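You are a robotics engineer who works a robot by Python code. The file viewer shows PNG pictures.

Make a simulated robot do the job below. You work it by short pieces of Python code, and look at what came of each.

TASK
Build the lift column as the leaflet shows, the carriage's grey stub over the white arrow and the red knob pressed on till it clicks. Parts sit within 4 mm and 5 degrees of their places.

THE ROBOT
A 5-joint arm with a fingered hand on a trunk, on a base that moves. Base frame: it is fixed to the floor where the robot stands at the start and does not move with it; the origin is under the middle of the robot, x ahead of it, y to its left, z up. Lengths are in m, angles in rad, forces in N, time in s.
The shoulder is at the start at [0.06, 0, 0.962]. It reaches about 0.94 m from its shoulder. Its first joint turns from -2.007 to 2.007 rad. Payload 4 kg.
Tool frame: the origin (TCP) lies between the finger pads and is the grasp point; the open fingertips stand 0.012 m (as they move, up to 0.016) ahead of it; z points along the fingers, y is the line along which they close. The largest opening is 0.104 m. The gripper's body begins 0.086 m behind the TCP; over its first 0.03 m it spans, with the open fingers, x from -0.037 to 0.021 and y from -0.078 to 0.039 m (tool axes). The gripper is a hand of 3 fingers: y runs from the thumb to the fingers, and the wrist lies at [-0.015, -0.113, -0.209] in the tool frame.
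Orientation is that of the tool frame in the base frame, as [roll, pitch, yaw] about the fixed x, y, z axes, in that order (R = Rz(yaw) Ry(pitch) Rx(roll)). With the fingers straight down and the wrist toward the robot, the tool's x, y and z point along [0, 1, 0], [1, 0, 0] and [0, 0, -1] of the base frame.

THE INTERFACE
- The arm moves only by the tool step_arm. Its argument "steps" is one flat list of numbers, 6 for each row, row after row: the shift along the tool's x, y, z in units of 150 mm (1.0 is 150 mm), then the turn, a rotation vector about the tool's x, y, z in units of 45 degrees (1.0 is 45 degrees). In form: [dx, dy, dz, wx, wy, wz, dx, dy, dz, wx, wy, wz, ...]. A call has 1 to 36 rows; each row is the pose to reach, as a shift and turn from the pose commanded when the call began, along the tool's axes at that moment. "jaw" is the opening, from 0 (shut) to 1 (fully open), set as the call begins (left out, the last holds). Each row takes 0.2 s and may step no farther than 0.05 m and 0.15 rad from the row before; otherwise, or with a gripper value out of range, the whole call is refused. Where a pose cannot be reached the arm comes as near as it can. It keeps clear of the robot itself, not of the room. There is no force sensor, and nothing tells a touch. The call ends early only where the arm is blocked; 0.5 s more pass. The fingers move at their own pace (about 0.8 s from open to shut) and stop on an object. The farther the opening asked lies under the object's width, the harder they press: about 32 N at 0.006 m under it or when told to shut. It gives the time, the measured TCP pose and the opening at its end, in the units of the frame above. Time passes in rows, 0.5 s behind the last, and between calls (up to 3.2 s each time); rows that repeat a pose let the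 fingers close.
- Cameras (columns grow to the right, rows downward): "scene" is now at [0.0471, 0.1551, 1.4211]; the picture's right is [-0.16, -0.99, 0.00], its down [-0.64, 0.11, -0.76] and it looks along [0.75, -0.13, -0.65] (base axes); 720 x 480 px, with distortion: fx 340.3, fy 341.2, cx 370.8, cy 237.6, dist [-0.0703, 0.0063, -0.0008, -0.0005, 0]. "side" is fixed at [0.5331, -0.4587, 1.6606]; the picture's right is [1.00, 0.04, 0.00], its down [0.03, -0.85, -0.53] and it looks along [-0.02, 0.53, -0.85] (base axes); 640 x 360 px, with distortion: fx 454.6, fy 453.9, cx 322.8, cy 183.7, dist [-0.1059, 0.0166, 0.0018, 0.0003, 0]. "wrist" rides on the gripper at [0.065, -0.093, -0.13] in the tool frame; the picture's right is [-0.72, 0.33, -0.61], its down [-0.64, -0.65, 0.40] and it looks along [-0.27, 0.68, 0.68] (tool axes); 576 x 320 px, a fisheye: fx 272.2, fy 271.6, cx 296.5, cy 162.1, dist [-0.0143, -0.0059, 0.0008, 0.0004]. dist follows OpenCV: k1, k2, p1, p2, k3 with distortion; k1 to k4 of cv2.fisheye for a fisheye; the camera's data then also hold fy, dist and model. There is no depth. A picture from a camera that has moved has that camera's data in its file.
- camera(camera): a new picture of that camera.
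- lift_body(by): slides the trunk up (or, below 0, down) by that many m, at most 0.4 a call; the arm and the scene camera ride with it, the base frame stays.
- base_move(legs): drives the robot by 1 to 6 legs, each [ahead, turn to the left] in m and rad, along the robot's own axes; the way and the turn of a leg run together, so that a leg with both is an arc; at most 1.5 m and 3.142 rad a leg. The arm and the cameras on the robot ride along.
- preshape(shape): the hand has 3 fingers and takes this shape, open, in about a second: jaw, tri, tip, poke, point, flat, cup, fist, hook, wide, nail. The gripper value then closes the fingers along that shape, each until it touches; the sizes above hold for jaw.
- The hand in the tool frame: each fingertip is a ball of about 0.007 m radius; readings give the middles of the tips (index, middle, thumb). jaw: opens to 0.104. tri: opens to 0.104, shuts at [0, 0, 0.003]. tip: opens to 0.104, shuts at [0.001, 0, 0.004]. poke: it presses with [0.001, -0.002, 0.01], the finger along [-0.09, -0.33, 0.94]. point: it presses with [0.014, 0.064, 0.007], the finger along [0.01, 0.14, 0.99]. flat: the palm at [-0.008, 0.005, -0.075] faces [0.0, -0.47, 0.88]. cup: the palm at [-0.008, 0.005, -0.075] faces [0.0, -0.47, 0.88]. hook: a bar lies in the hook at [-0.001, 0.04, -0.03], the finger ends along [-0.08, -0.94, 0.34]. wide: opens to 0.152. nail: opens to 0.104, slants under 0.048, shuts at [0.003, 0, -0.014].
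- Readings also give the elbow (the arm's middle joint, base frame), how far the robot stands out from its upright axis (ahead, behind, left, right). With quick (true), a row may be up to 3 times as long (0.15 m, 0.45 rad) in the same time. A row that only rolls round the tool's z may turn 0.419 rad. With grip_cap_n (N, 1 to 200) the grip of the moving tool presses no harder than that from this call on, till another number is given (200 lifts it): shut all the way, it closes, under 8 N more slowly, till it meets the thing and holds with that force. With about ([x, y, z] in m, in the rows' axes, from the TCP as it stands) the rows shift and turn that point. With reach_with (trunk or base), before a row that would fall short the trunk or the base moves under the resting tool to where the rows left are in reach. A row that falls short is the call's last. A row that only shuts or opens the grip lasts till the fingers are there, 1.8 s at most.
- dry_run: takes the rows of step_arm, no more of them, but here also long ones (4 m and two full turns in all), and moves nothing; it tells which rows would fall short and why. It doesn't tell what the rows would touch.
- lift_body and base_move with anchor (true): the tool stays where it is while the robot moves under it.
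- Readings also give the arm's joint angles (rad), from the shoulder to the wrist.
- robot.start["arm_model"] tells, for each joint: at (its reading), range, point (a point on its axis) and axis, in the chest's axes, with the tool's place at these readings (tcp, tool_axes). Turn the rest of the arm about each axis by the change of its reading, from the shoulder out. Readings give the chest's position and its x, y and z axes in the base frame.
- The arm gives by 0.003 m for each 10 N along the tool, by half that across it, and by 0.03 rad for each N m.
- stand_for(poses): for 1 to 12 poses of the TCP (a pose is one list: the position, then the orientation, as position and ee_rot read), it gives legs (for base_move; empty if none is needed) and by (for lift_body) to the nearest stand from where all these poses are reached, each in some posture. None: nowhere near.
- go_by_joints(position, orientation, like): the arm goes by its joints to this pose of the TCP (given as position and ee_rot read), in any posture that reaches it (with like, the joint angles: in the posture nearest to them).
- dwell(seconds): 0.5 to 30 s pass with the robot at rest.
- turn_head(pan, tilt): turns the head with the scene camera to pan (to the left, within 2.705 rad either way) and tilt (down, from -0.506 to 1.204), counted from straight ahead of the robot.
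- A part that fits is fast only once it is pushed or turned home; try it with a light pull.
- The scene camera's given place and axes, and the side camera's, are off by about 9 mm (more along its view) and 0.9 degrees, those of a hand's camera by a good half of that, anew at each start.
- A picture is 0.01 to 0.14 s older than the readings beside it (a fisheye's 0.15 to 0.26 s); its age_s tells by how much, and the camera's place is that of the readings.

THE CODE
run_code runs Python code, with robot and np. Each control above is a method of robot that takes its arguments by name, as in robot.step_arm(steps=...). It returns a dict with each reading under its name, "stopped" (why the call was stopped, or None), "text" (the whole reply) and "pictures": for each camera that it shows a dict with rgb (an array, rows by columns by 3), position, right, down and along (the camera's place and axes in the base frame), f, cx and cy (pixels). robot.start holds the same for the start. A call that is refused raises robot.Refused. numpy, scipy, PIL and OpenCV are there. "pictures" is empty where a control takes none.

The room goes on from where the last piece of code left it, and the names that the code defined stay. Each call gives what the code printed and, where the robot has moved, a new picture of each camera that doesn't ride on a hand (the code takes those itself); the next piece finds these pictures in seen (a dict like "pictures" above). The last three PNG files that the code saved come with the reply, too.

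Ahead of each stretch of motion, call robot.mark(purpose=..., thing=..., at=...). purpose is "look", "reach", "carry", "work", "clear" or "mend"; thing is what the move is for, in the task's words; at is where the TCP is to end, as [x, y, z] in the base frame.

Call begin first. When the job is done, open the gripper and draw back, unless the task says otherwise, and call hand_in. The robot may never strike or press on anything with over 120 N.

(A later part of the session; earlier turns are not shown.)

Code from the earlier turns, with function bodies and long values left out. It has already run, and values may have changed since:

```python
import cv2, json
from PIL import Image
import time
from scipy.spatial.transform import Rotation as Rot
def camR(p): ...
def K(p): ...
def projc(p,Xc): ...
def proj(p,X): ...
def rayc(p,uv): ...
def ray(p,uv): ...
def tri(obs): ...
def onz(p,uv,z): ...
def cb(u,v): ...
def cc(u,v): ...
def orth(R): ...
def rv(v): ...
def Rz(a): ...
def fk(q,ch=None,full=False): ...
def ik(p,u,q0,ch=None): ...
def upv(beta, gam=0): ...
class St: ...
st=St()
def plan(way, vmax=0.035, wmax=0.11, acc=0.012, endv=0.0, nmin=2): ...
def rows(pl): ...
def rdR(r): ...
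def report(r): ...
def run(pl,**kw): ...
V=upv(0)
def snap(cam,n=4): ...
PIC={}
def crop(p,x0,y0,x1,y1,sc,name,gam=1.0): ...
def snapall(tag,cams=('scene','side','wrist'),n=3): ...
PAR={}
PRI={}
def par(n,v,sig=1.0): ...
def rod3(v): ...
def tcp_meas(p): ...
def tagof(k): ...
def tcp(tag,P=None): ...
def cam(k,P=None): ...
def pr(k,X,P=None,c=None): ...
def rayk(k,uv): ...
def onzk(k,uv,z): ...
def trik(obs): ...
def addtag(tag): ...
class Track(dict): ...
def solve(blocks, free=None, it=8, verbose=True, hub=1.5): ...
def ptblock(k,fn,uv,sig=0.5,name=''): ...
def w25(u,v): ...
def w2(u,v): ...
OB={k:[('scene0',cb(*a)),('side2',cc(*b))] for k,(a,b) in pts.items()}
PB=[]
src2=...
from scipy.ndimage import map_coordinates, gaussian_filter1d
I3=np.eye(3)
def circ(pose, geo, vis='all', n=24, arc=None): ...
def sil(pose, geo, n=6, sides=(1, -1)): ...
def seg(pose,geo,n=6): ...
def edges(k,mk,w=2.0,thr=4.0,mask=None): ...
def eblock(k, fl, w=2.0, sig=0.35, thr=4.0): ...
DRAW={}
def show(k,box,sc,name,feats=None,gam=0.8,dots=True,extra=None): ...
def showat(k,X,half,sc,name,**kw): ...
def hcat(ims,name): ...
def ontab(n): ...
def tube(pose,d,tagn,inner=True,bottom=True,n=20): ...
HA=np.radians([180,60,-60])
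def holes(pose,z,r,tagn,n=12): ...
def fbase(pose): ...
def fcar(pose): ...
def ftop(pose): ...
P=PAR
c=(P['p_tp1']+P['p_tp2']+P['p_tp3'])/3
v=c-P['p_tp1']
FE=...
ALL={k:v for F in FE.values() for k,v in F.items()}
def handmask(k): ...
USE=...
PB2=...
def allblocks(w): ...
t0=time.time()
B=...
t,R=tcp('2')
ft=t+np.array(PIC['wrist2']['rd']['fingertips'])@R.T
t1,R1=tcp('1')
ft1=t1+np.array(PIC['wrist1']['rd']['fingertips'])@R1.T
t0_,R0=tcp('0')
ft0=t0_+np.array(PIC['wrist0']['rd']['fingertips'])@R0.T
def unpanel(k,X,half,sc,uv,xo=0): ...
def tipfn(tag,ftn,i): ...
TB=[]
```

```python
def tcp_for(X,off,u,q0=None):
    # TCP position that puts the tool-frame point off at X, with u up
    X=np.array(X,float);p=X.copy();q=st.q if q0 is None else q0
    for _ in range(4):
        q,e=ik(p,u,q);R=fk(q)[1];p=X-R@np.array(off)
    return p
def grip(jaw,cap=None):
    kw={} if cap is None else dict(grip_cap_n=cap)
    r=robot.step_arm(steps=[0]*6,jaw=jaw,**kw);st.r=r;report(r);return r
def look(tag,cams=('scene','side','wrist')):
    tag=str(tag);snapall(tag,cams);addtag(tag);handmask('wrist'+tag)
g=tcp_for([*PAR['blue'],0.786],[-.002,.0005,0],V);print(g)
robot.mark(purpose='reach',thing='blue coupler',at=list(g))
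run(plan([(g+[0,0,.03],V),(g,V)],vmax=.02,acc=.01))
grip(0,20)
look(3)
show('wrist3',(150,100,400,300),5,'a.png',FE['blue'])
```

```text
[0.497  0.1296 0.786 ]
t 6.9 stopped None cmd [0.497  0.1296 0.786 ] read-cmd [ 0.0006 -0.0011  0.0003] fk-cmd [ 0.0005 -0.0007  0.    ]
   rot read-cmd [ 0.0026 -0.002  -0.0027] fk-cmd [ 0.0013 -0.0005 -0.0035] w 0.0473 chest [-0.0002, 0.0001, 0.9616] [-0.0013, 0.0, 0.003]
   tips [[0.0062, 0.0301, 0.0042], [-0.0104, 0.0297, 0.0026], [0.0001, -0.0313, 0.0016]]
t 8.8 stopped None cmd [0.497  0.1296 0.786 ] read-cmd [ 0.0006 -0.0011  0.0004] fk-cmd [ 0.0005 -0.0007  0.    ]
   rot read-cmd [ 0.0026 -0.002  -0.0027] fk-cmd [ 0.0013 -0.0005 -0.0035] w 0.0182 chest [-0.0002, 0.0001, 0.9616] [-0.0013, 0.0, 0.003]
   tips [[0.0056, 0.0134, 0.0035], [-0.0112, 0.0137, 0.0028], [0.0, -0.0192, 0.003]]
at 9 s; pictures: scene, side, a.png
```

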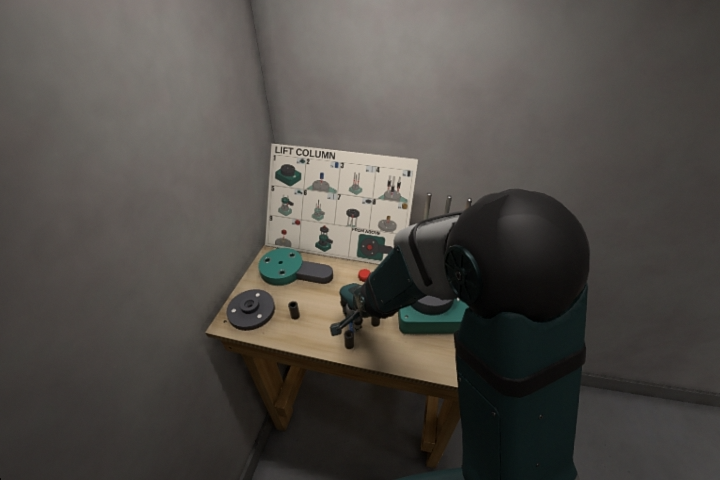

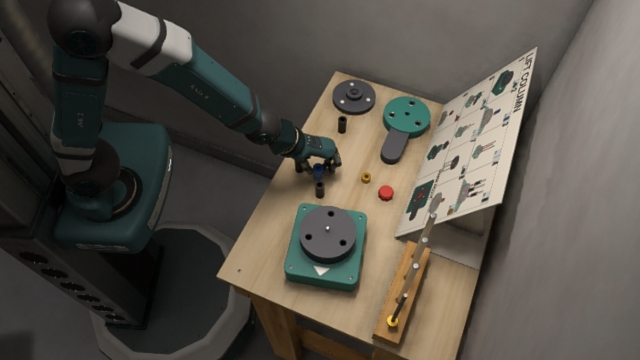

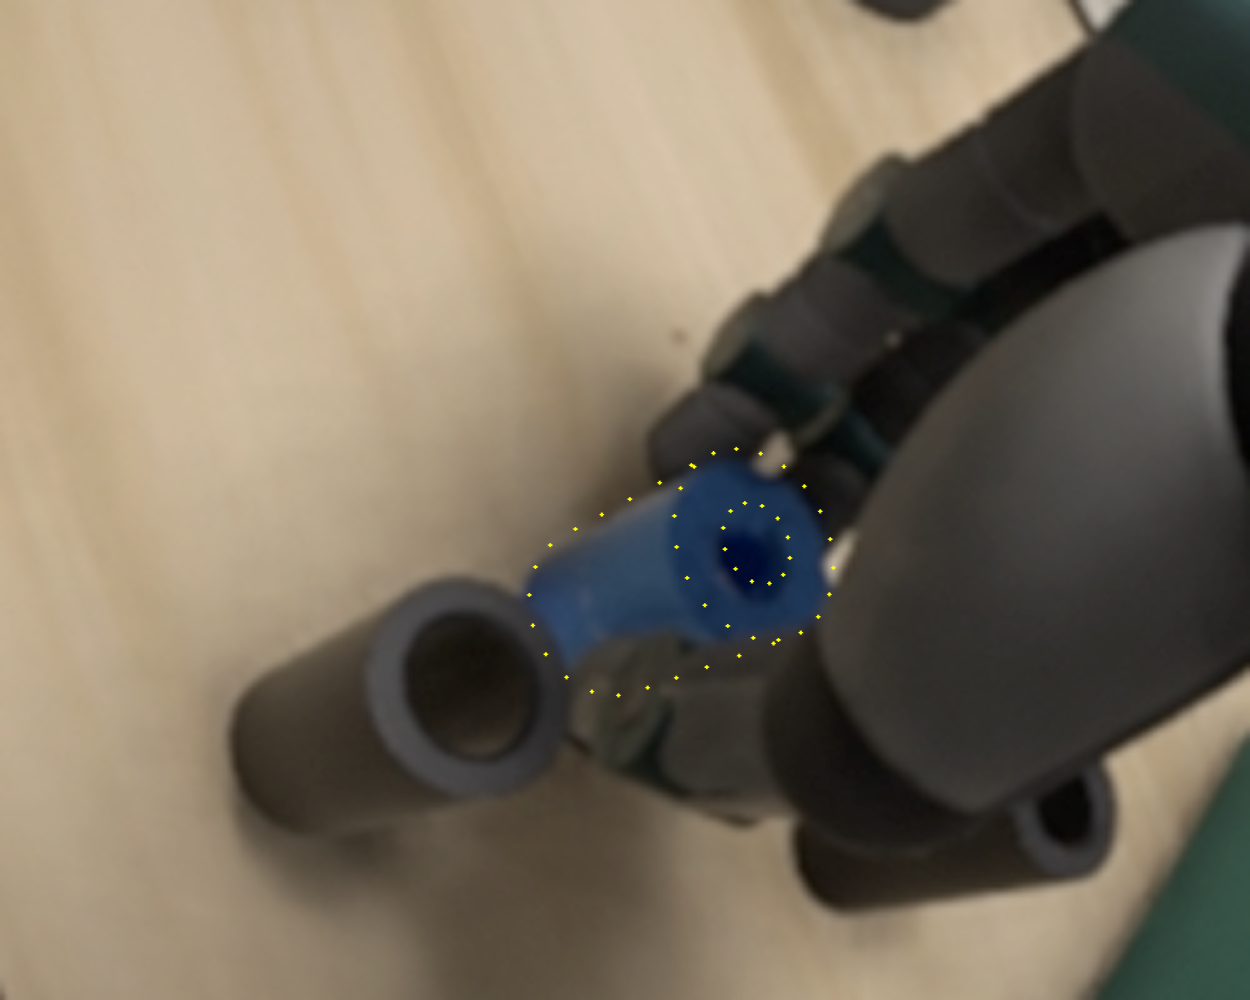

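```python
bx,by=PAR['base'][:2]
h=tcp_for([bx,by,0.896],[-.0025,-.002,0],V)
robot.mark(purpose='carry',thing='blue coupler',at=[h[0],h[1],0.874])
run(plan([(st.p+[0,0,.045],V),([0.505,0.07,0.895],V),([0.518,-0.01,0.908],V),(h,V)]))
look(4)
def inhand(tag,n):
    def f(P):
        t,R=tcp(tag,P);v=P[n];return t+R@v[:3],R@rod3([v[3],v[4],v[5] if len(v)>5 else 0])@FL
    return f
FL=np.diag([1.,-1,-1])
par('hb4',[-.0025,-.002,.026,0,0],[.003,.003,.0015,.05,.05])
F=tube(inhand('4','hb4'),'d_blue','blue')
FE['base']['base.shaft']=circ(ontab('base'),lambda P:(0,0,P['d_base'][4],P['d_base'][5]),n=10)
FE['base']['base.shaftsil']=sil(ontab('base'),lambda P:(0,0,P['d_base'][0],P['d_base'][4],P['d_base'][5]),4)
show('wrist4',(150,100,400,310),5,'a.png',{**F,**FE['base']})
hcat([showat(k,[bx,by,.87],35,9,None,feats={**F,**FE['base']}) for k in('side4','scene4')],'b.png')
```

```text
t 11.4 stopped None cmd [ 0.5274 -0.0591  0.896 ] read-cmd [-0.0006  0.0012  0.0002] fk-cmd [-0.0001  0.0013 -0.0006]
   rot read-cmd [-0.0014  0.0039  0.0031] fk-cmd [-0.0013  0.0035  0.0053] w 0.0164 chest [-0.0002, 0.0001, 0.9616] [-0.0013, 0.0, 0.003]
   tips [[0.0058, 0.0125, 0.0041], [-0.012, 0.0131, 0.0027], [0.0002, -0.0174, 0.0029]]
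at 11 s; pictures: scene, side, a.png, b.png
```

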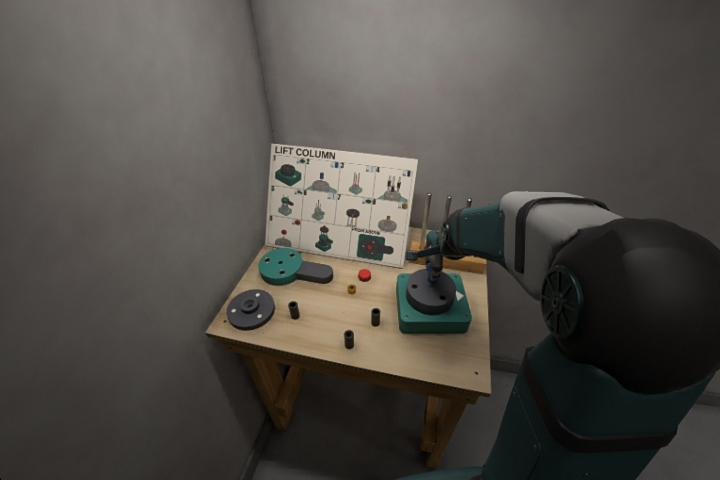

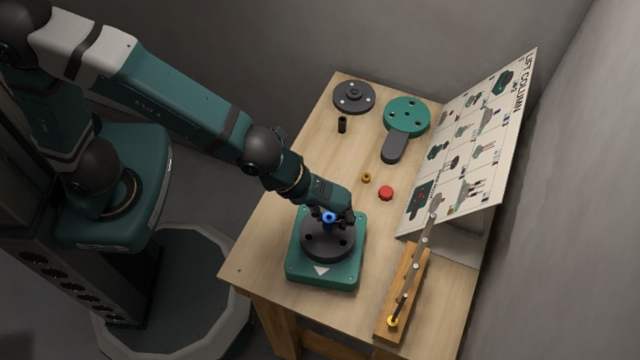

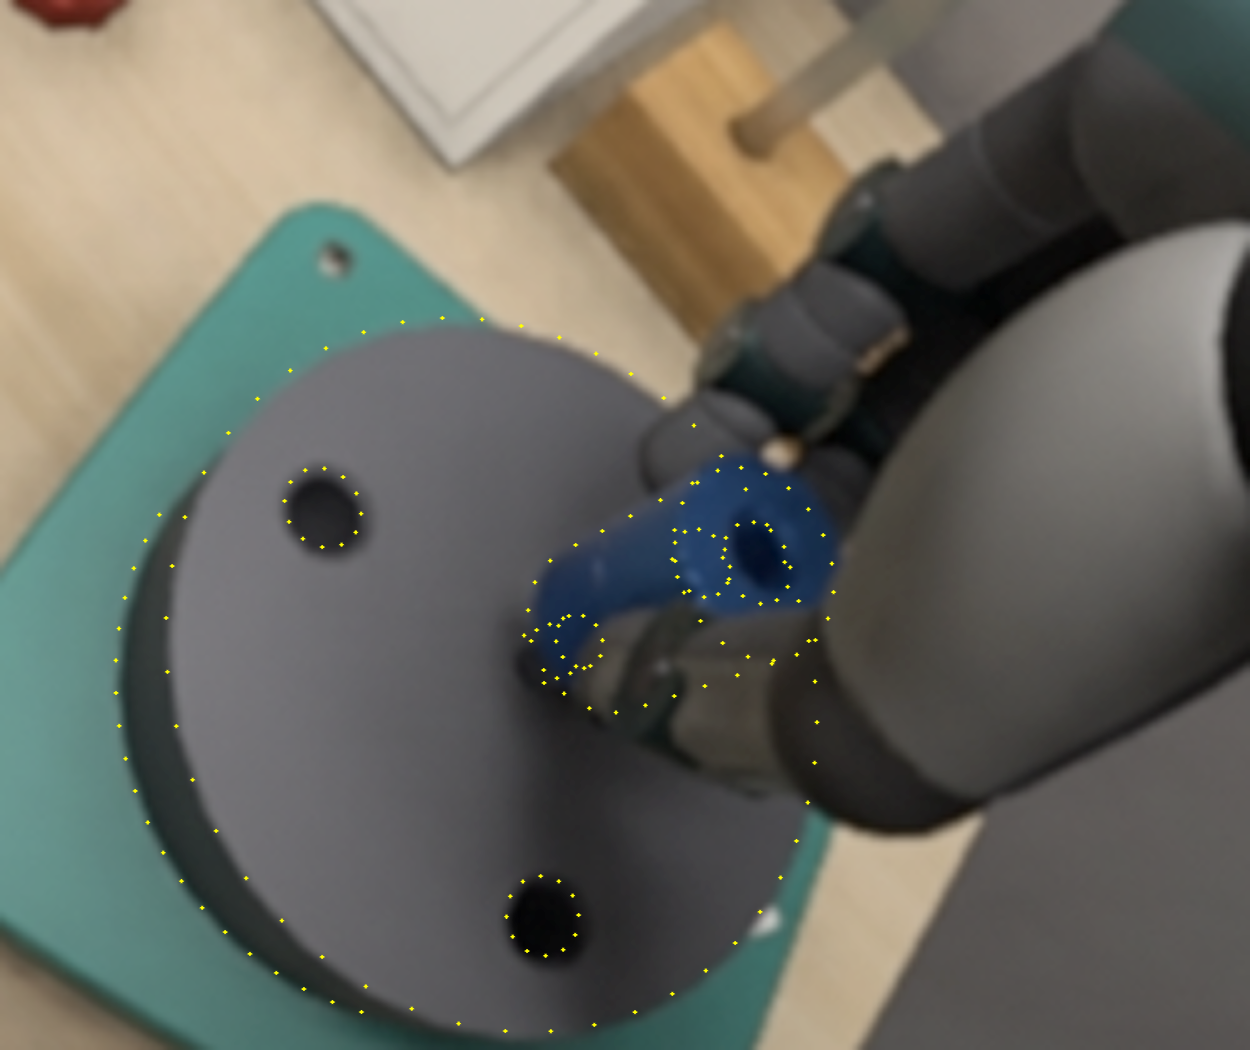

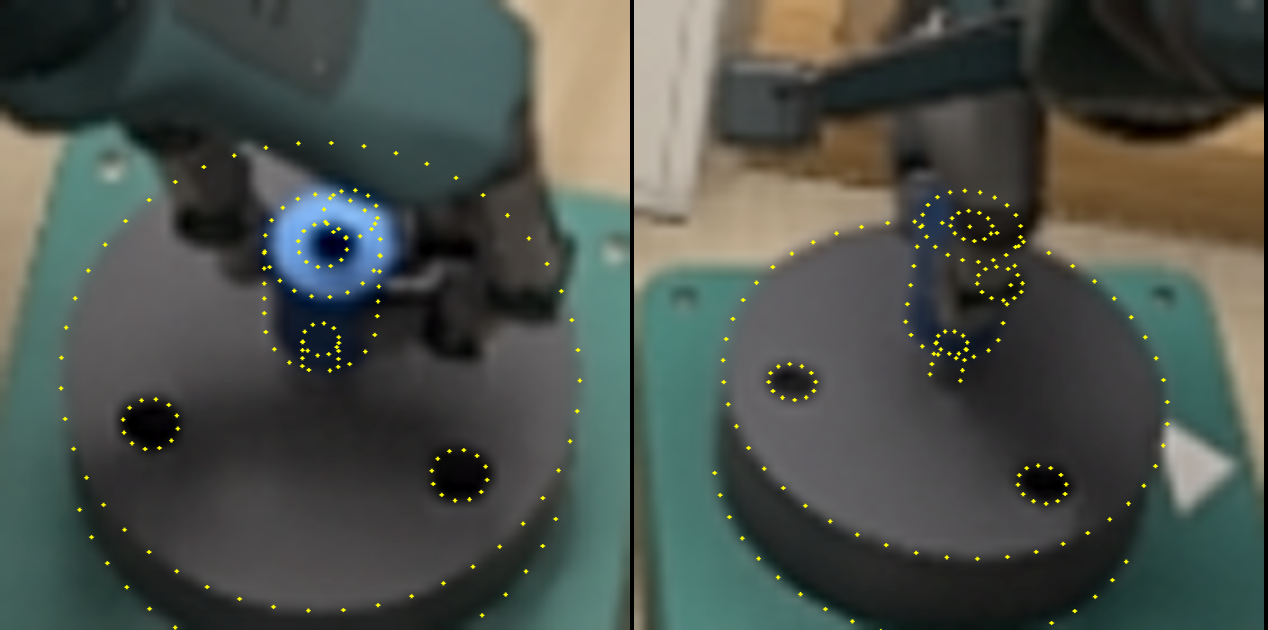

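```python
def polymask(k,polys,x0=0,y0=0,sc=1):
    m=np.zeros(PIC[k]['rgb'].shape[:2],np.uint8)
    for pl_ in polys: cv2.fillPoly(m,[np.round(np.array(pl_)/sc+[x0,y0]).astype(np.int32)],1)
    return m>0
def withmask(k,m,fn):
    o=PIC[k].get('mask');PIC[k]['mask']=m
    try: return fn()
    finally: PIC[k]['mask']=o
def addtag(tag):
    if 'tcp'+tag not in PAR: par('tcp'+tag,np.zeros(6),[.0007]*3+[.002]*3)
for t_ in'01234': PRI['tcp'+t_][1][:]=[.0007]*3+[.002]*3
m4=polymask('wrist4',[[(555,690),(585,615),(690,590),(730,605),(810,595),(840,520),(1250,300),(1250,1050),(600,1050)]],150,100,5)
PIC['wrist4']['mask']|=polymask('wrist4',[[(520,560),(720,440),(850,520),(560,720)]],150,100,5)
Fb={k:v for k,v in FE['base'].items() if 'shaft' not in k and k!='base.h1'}
PAR['hb4'][:]=[-.0025,0,.026,0,0]
for w in(3,2,1.3):
    B4=eblock('wrist4',Fb,w)+withmask('wrist4',m4,lambda:eblock('wrist4',F,w))+eblock('side4',{k:F[k] for k in('blue.top','blue.in')},w)+eblock('wrist3',FE['sp2'],w)
    solve(B4,free=['hb4','tcp4','tcp3'],it=4,verbose=False)
SD=solve(B+PB2+TB+B4,it=4,verbose=False)
for n in('he','tcp1','tcp2','tcp3','tcp4','hb4','base','tz','d_base','d_blue'): print(n,PAR[n],SD[n])
tb,Rb=inhand('4','hb4')(PAR);print('bottom',tb,'axis',Rb[:,2],'err',tb[:2]-PAR['base'][:2],'tcp',tcp('4')[0]-st.p)
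show('wrist4',(150,100,400,310),5,'a.png')
hcat([showat(k,[bx,by,.88],20,16,None,feats=F) for k in('side4','scene4')],'b.png')
```

```text
he [-0.0037  0.0002 -0.0034 -0.0063 -0.0174  0.0036] [0.0005 0.0006 0.0006 0.0018 0.0015 0.0016]
tcp1 [-0.0002 -0.0006  0.0002  0.0023  0.0031 -0.0023] [0.0004 0.0004 0.0004 0.0013 0.0013 0.0013]
tcp2 [-0.0004 -0.0001  0.0002 -0.0021 -0.0009  0.0014] [0.0004 0.0004 0.0004 0.0012 0.0013 0.0013]
tcp3 [ 0.0005 -0.0005 -0.0011 -0.0001 -0.0012  0.0001] [0.0004 0.0004 0.0005 0.0016 0.0017 0.002 ]
tcp4 [ 0.0003  0.0007  0.0007  0.0028  0.     -0.0001] [0.0004 0.0003 0.0004 0.0017 0.0016 0.0017]
hb4 [-0.0029 -0.0012  0.0256  0.0312 -0.0087] [0.0005 0.0006 0.0006 0.0096 0.0056]
base [ 0.5245 -0.0613 -1.7102] [0.0006 0.0005 0.0026]
tz [0.7606] [0.0008]
d_base [0.0867 0.0578 0.0062 0.0531 0.102  0.004  0.0625 0.075 ] [0.0003 0.0001 0.     0.0003 0.01   0.01   0.01   0.01  ]
d_blue [0.0123 0.0352 0.0053] [0.     0.0002 0.0001]
bottom [ 0.5259 -0.0603  0.8712] axis [0.0353 0.0028 0.9994] err [0.0014 0.001 ] tcp [0.0003 0.0014 0.0008]
at 11 s; pictures: a.png, b.png
```

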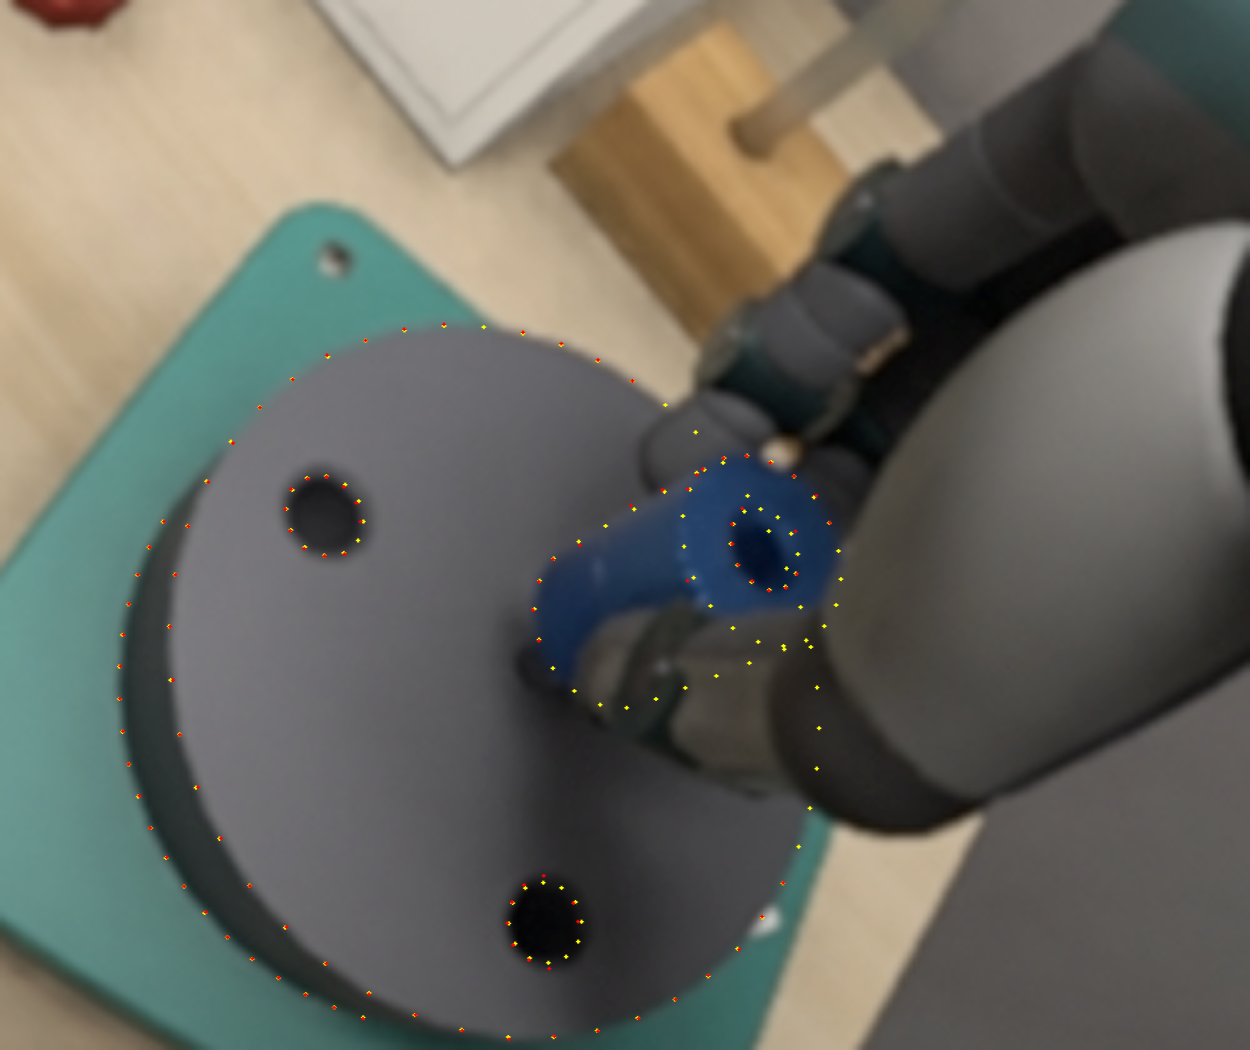

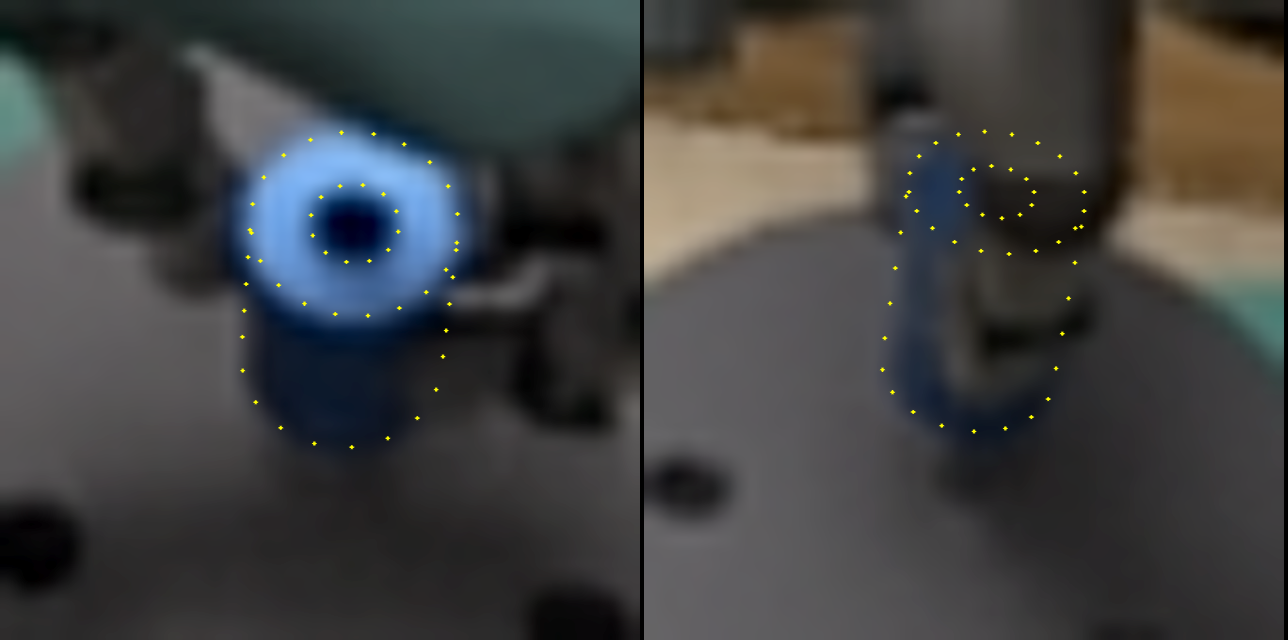

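```python
def part_target(tag,hn,X,comp=1.0,off=(0,0,0),utilt=1.0):
    v=PAR[hn];Rh=rod3([v[3],v[4],v[5] if len(v)>5 else 0])@FL
    t,R=tcp(tag);pc,Rc=PIC['wrist'+tag]['cmd']
    # pose of the part relative to the commanded tool pose
    ta=pc+comp*(t-pc);Ra=rod3(comp*Rot.from_matrix(R@Rc.T).as_rotvec())@Rc
    o=Rc.T@(ta+Ra@(v[:3]+Rh@np.array(off))-pc);u=Rc.T@Ra@Rh[:,2];u=utilt*u+(1-utilt)*(Rc.T@[0,0,1.]);u/=np.linalg.norm(u)
    return tcp_for(X,o,u),u
bx,by=PAR['base'][:2];ZD=PAR['tz'][0]+PAR['d_base'][0];print(ZD)
p1,u1=part_target('4','hb4',[bx,by,.866]);p2,_=part_target('4','hb4',[bx,by,.857])
run(plan([(p1,u1),(p2,u1)],vmax=.005,acc=.004))
look(5)
def fitheld(tag,hn,init,mkF,masks,statics,ws=(2.5,1.6,1.2),sig=[.003,.003,.003,.05,.05]):
    par(hn,init,sig);F=mkF(inhand(tag,hn))
    for w in ws:
        Bq=[]
        for k,fl in statics: Bq+=eblock(k,fl,w)
        for c,(m,sel) in masks.items():
            k=c+tag;fl={a:b for a,b in F.items() if sel is None or a in sel}
            Bq+=withmask(k,m,lambda:eblock(k,fl,w))
        SD=solve(Bq,free=[hn,'tcp'+tag],it=4,verbose=False)
    tb,Rb=inhand(tag,hn)(PAR);print(hn,PAR[hn],'+-',SD[hn],'\n bottom',tb,'axis',Rb[:,2],'tcp-cmd',tcp(tag)[0]-PIC['wrist'+tag]['cmd'][0],'rms',[round(float(np.sqrt(np.mean(f(PAR)**2))),2) for n,f in Bq])
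    return F,Bq,tb,Rb
PIC['wrist5']['mask']=PIC['wrist4']['mask']
F,B5,tb,Rb=fitheld('5','hb5',PAR['hb4'],lambda ps:tube(ps,'d_blue','blue'),{'wrist':(m4,None),'side':(None,['blue.top','blue.in'])},[('wrist5',Fb)])
print(tb[:2]-PAR['base'][:2])
show('wrist5',(150,100,400,310),5,'a.png')
```

```text
0.8472921287343333
t 12.5 stopped None cmd [ 0.5251 -0.0602  0.8819] read-cmd [0.0006 0.0001 0.0012] fk-cmd [ 0.0001 -0.0001  0.0004]
   rot read-cmd [-0.001   0.0021  0.0005] fk-cmd [-0.0005  0.0018  0.001 ] w 0.0163 chest [-0.0, 0.0002, 0.9616] [-0.0013, 0.0, 0.003]
   tips [[0.0058, 0.0125, 0.0041], [-0.0117, 0.0143, 0.004], [0.0002, -0.0174, 0.0029]]
hb5 [-0.0013 -0.0007  0.0261  0.0292  0.0649] +- [0.0002 0.0003 0.0002 0.0086 0.0049] 
 bottom [ 0.5247 -0.0617  0.8593] axis [-0.0154 -0.0712  0.9973] tcp-cmd [-0.0004 -0.0004  0.0036] rms [0.94, 1.29, 0.83]
[ 0.0002 -0.0004]
at 12 s; pictures: scene, side, a.png
```

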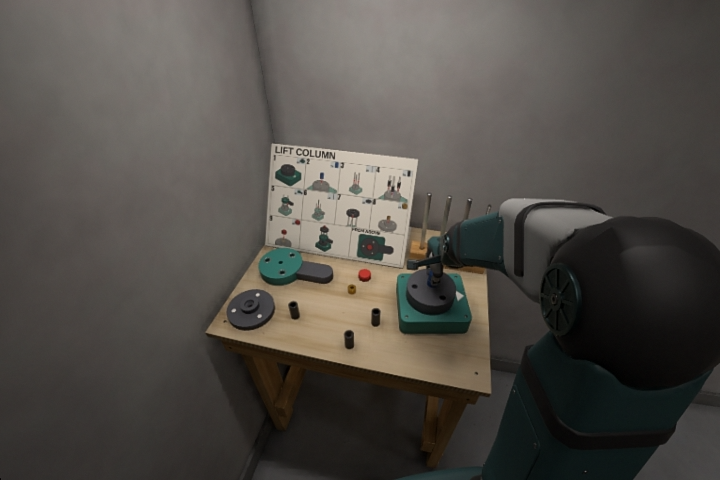

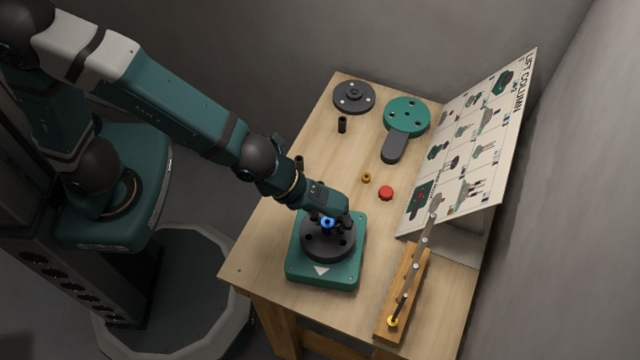

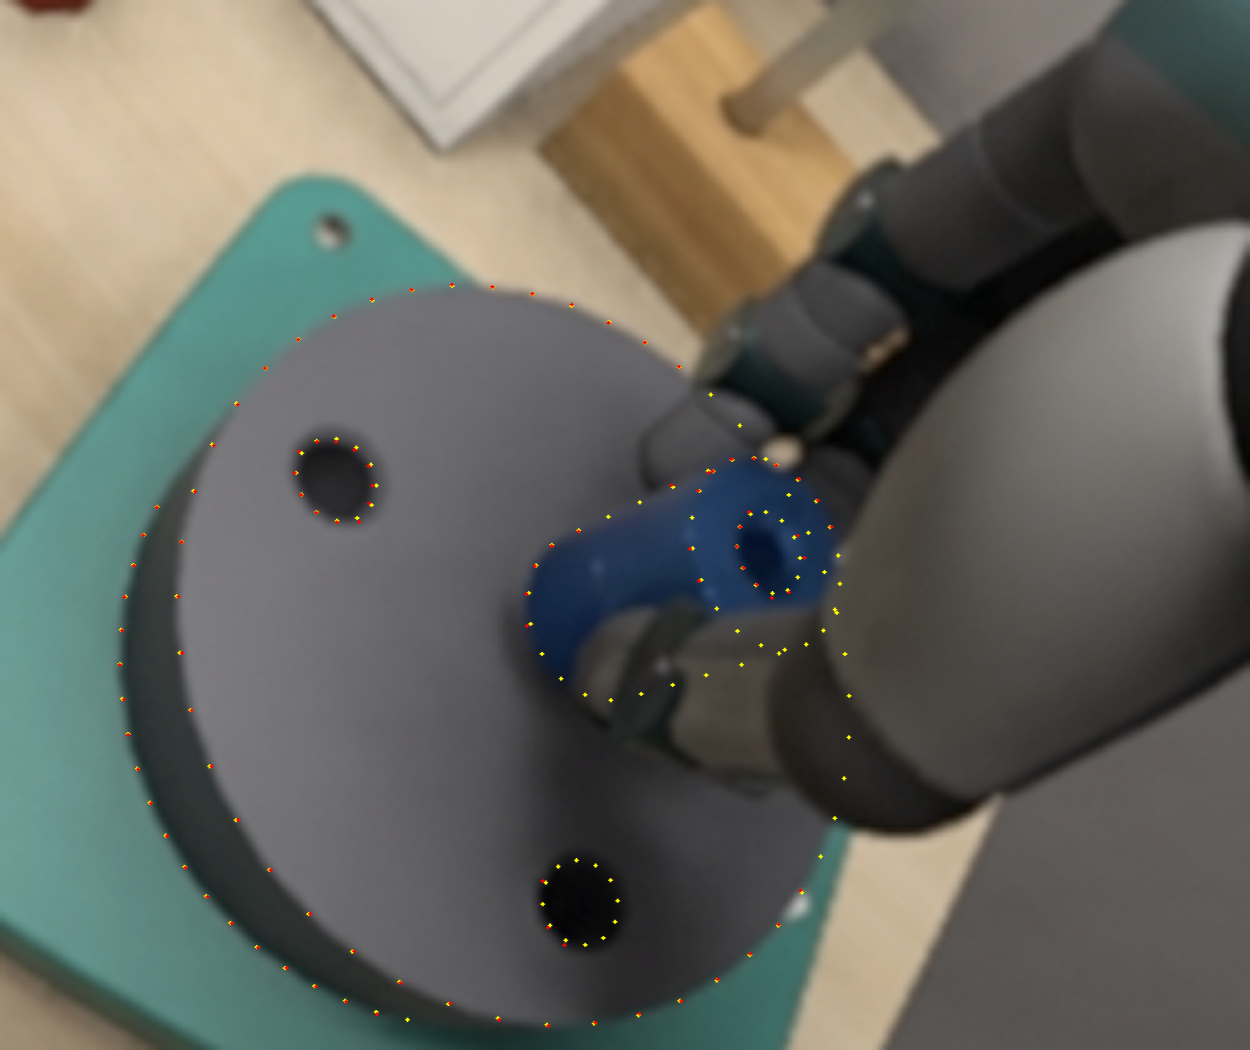

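```python
u=st.R.T@[0,0,1.]
p=st.p.copy()
run(plan([(p+[0.0002,.0017,0.001],u),(p+[0.0002,.0017,-.005],u)],vmax=.003,acc=.003))
look(6)
PIC['wrist6']['mask']=PIC['wrist4']['mask']
PRI['tcp6'][1][:3]=[.001,.001,.003]
F,B6,tb,Rb=fitheld('6','hb6',PAR['hb5'],lambda ps:tube(ps,'d_blue','blue'),{'wrist':(m4,None),'side':(None,['blue.top','blue.in'])},[('wrist6',Fb)],ws=(4,2.5,1.5,1.2))
print(tb[:2]-PAR['base'][:2])
show('wrist6',(150,100,400,310),5,'a.png')
```

```text
t 13.4 stopped None cmd [ 0.5253 -0.0585  0.8769] read-cmd [ 0.0003 -0.0005  0.0012] fk-cmd [-0.0005 -0.0002  0.0008]
   rot read-cmd [-0.0008  0.0031  0.0008] fk-cmd [ 0.0006  0.0006 -0.0012] w 0.0162 chest [-0.0001, 0.0001, 0.9616] [-0.0013, 0.0, 0.003]
   tips [[0.0058, 0.0125, 0.0041], [-0.0117, 0.0143, 0.004], [0.0002, -0.0174, 0.0029]]
hb6 [-0.0027 -0.0004  0.0259  0.0142 -0.0002] +- [0.0001 0.0003 0.0002 0.0069 0.0044] 
 bottom [ 0.5244 -0.0613  0.8522] axis [-0.0188 -0.0055  0.9998] tcp-cmd [-0.0009 -0.0003  0.0013] rms [0.87, 1.13, 0.87]
[-0.0002  0.    ]
at 13 s; pictures: scene, side, a.png
```

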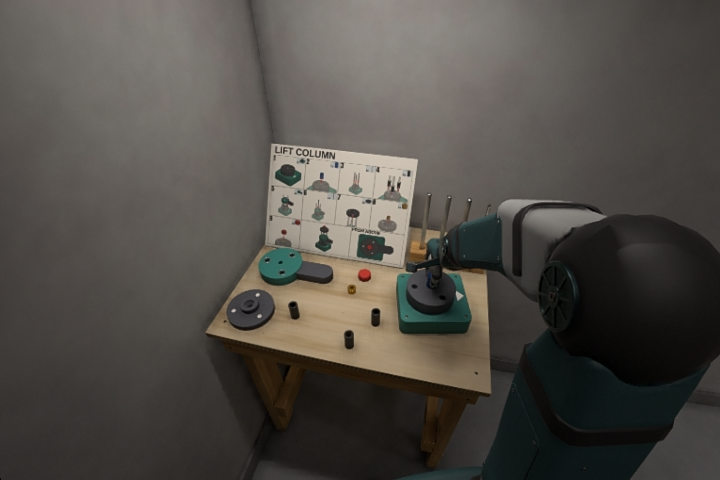

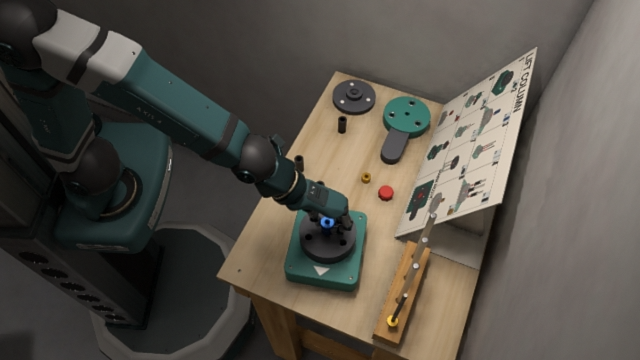

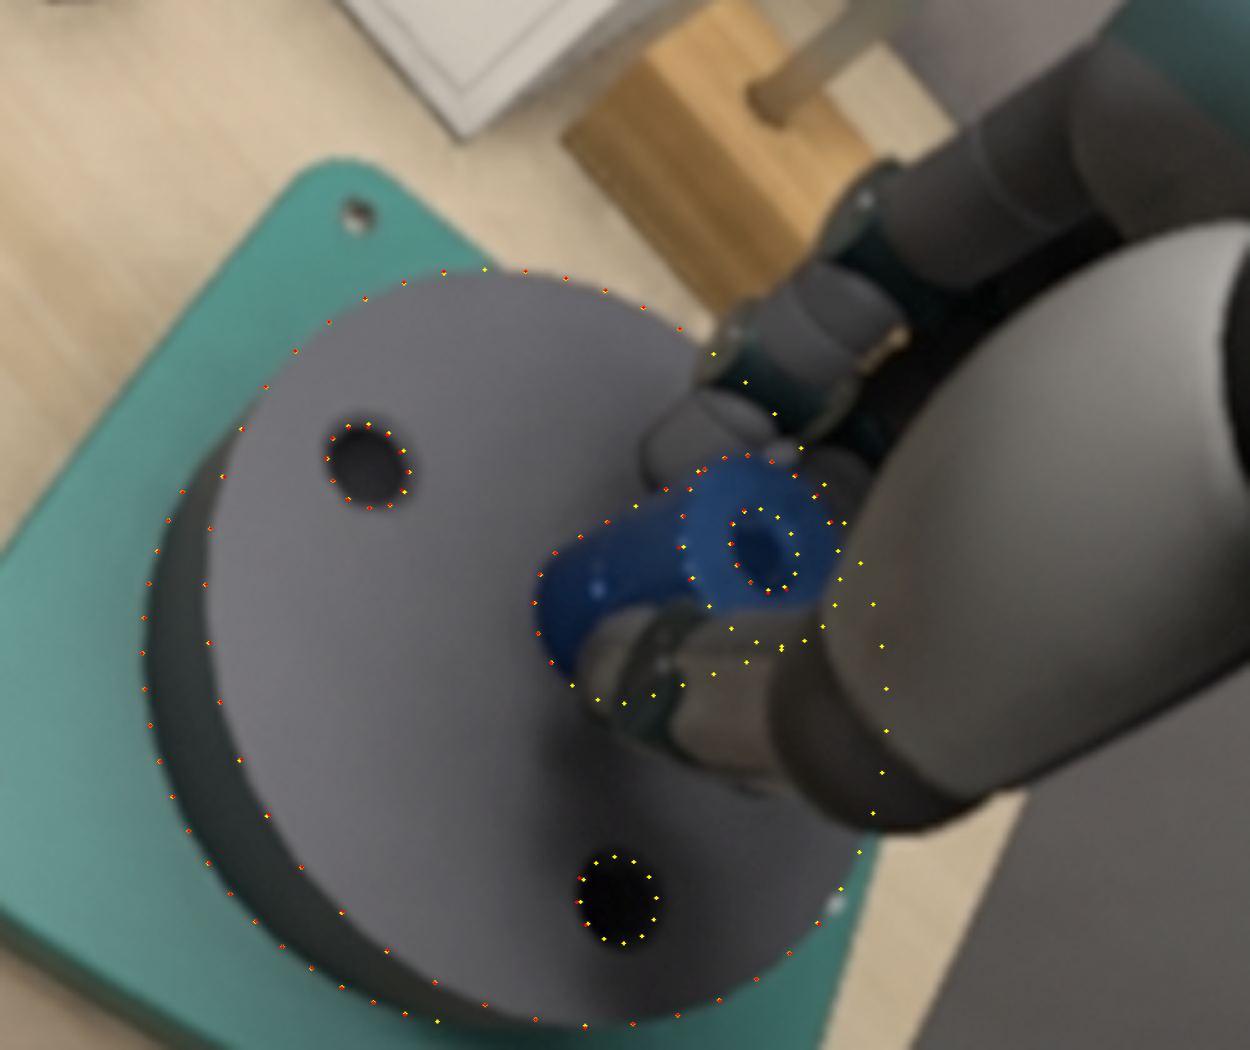

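```python
robot.mark(purpose='work',thing='blue coupler',at=list(st.p+[0,0,-.008]))
run(plan([(st.p+[0.0004,0,-.009],u)],vmax=.004,acc=.003))
look(7)
PIC['wrist7']['mask']=PIC['wrist4']['mask']
PRI['tcp7'][1][:3]=[.001,.001,.003];PAR['tcp7'][2]=.002
F,B7,tb,Rb=fitheld('7','hb7',PAR['hb6'],lambda ps:tube(ps,'d_blue','blue'),{'wrist':(m4,None),'side':(None,['blue.top','blue.in'])},[('wrist7',Fb)],ws=(4,2.5,1.5,1.2))
print(tb[:2]-PAR['base'][:2],PAR['tcp7'])
show('wrist7',(150,100,400,310),5,'a.png')
```

```text
t 14.2 stopped None cmd [ 0.5257 -0.0585  0.8679] read-cmd [0.0014 0.0002 0.0044] fk-cmd [ 0.0001 -0.0004  0.0039]
   rot read-cmd [ 0.0013 -0.0024 -0.0003] fk-cmd [ 0.0004 -0.0003 -0.0014] w 0.0163 chest [-0.0018, -0.0002, 0.9621] [-0.0013, 0.0, 0.003]
   tips [[0.0058, 0.0125, 0.0041], [-0.0119, 0.0134, 0.0039], [0.0002, -0.0174, 0.0029]]
hb7 [-0.0032 -0.0009  0.025   0.0364 -0.0116] +- [0.0002 0.0003 0.0002 0.007  0.0045] 
 bottom [ 0.5245 -0.0612  0.8489] axis [0.0016 0.0016 1.    ] tcp-cmd [-0.0007  0.0002  0.006 ] rms [0.98, 1.22, 0.63]
[-0.0001  0.0001] [ 0.0001  0.0004  0.0007  0.0008  0.001  -0.0016]
at 14 s; pictures: scene, side, a.png
```

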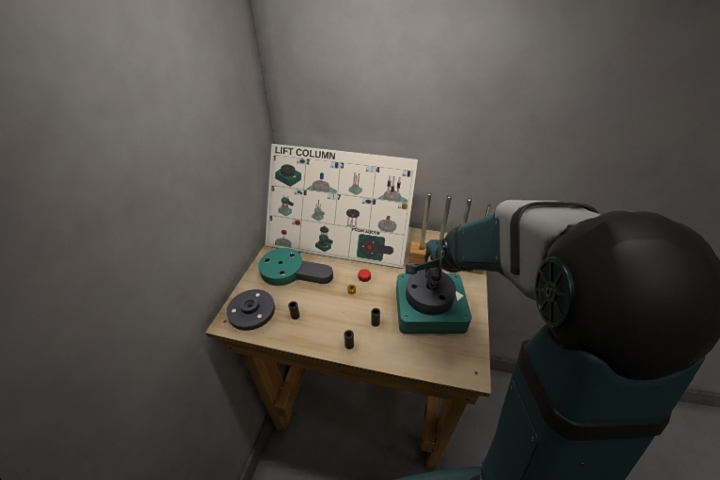

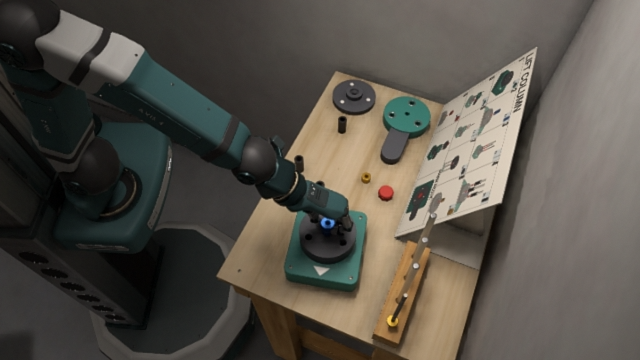

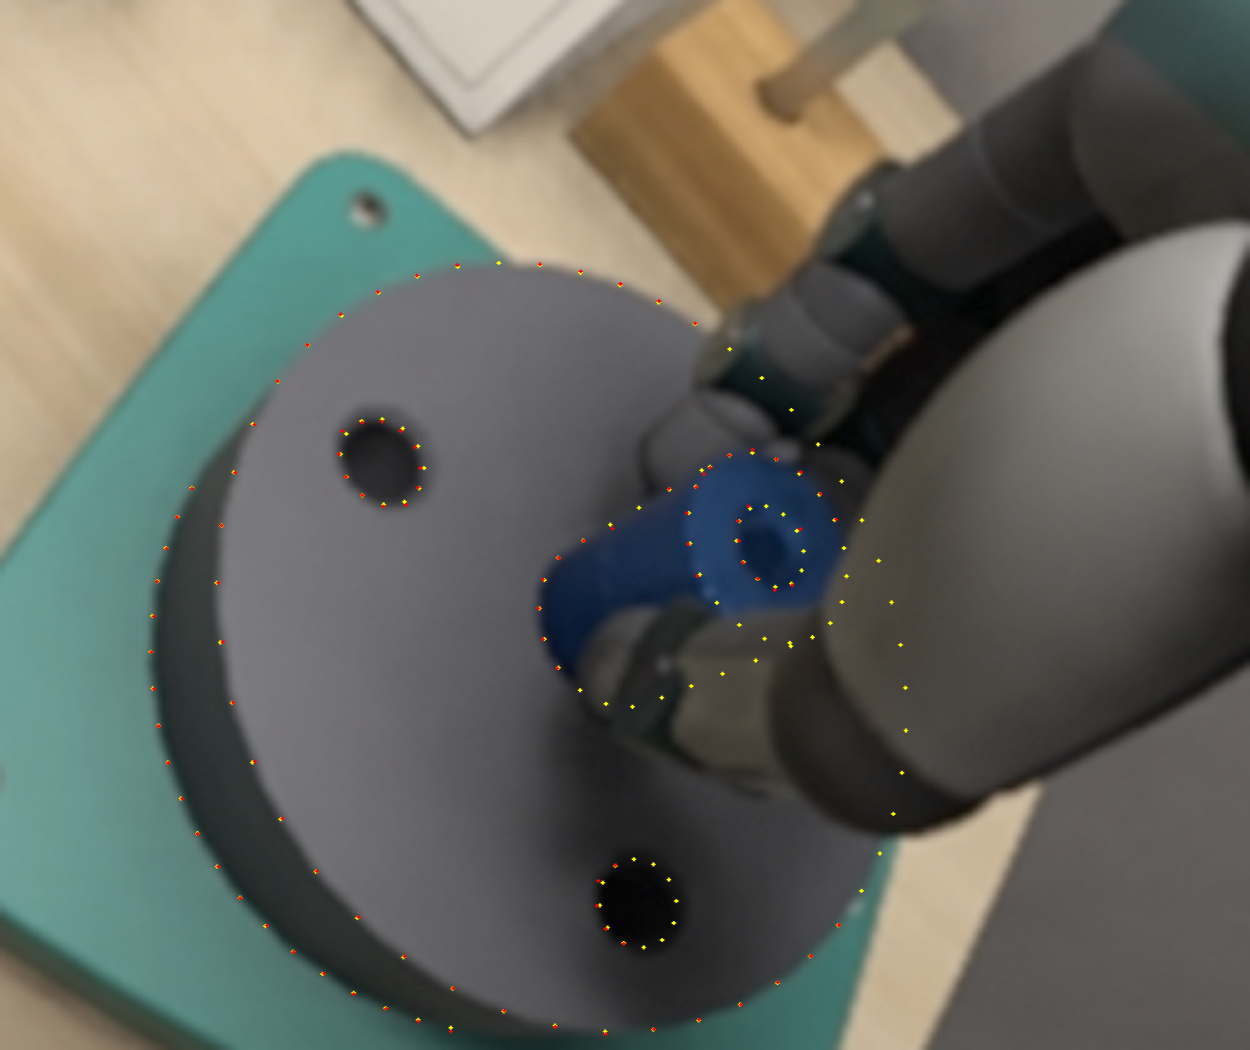

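```python
print(st.r['chest axes'])
def rodpose(n):
    # params: top xyz, tilt x,y ; frame origin at the top, z up along the rod
    return lambda P:(P[n][:3],rod3([P[n][3],P[n][4],0]))
par('d_rod',[.006],.003);par('d_scr',[.004],.003)
for i in'123': par('rod'+i,np.r_[PAR['p_rod'+i],0,0],[.01,.01,.01,.05,.05])
par('scr',np.r_[PAR['p_screw'],0,0],[.01,.01,.01,.05,.05])
def frod(pose,n,z0=-.17,d='d_rod',top=True,N=14):
    F={n+'.sil':sil(pose,lambda P:(0,0,z0,-.0,P[d][0]),N)}
    if top: F[n+'.cap']=circ(pose,lambda P:(0,0,-.0005,P[d][0]-.0003),'back',8)
    return F
for i in'123': FE['rod'+i]=frod(rodpose('rod'+i),'rod'+i)
FE['scr']=frod(rodpose('scr'),'scr',-.14,'d_scr')
USE2={'scene0':['rod1','rod2','rod3','scr'],'side2':['rod1','rod2','rod3','scr'],'wrist0':['rod2','rod3','scr'],'wrist1':['rod1']}
for w in(2,1.5,1.2):
    BR=[b for k,ns in USE2.items() for n in ns for b in eblock(k,FE[n],w,thr=2.5)]
    BR+=[ptblock(k,(lambda P,n=n:P[n][:3]),uv,1.0,n) for n,m in(('rod1','rod1'),('rod2','rod2'),('rod3','rod3'),('scr','screw')) for k,uv in OB[m]]
    SD=solve(BR,free=['rod1','rod2','rod3','scr','d_rod','d_scr'],it=4,verbose=w==1.2)
print('leaflet TR',trik([('scene0',(255+1140/7,135+170/7)),('side2',cc(968,692)),('wrist1',w25(968,8))]),'TL',trik([('scene0',(255+115/7,135+60/7)),('side2',cc(1108,68))]),'BL',trik([('scene0',(255+73/7,135+770/7)),('side2',cc(733,298))]))
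print('rack corner',trik([('wrist1',w25(686,270)),('side2',cc(682,875)),('scene0',(390+155/7-.43,180+427/7-.43))]),trik([('wrist1',w25(612,337)),('side2',cc(592,843)),('scene0',(390+137/7-.43,180+505/7-.43))]))
show('wrist0',(0,30,160,240),6,'a.png');show('side2',(370,200,450,345),8,'b.png');show('scene0',(405,185,500,275),12,'c.png')
```

```text
[[1.0, -0.0001, 0.0008], [0.0001, 1.0, -0.0001], [-0.0008, 0.0001, 1.0]]
d_rod [0.0058] +- [0.]
d_scr [0.0036] +- [0.0001]
rod1 [ 0.7075 -0.0912  0.9824  0.0033  0.0065] +- [0.0002 0.0002 0.0003 0.0019 0.003 ]
rod2 [ 0.6886 -0.1376  0.981   0.0014  0.0022] +- [0.0003 0.0002 0.0006 0.0025 0.0031]
rod3 [ 0.6706 -0.1844  0.9836  0.0036  0.0018] +- [0.0003 0.0002 0.0004 0.0018 0.003 ]
scr [ 0.6537 -0.2308  0.9727  0.0029  0.0043] +- [0.0003 0.0001 0.0005 0.0016 0.0036]
leaflet TR (array([ 0.814 , -0.0858,  1.023 ]), [array([-0.4, -0.4]), array([-0.5,  0.6]), array([0. , 0.2])]) TL (array([0.9624, 0.3067, 1.0231]), [array([-0.2, -0.3]), array([-0.2,  0.4])]) BL (array([0.8172, 0.3585, 0.7688]), [array([-0.3, -0.3]), array([-0.3,  0.4])])
rack corner (array([ 0.7408, -0.0712,  0.7997]), [array([0.3, 0.2]), array([-0., -0.]), array([-0.2,  0. ])]) (array([ 0.6917, -0.052 ,  0.7878]), [array([ 6.2, -8.8]), array([-2.2,  1.2]), array([-0.5,  4. ])])
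at 14 s; pictures: a.png, b.png, c.png
```

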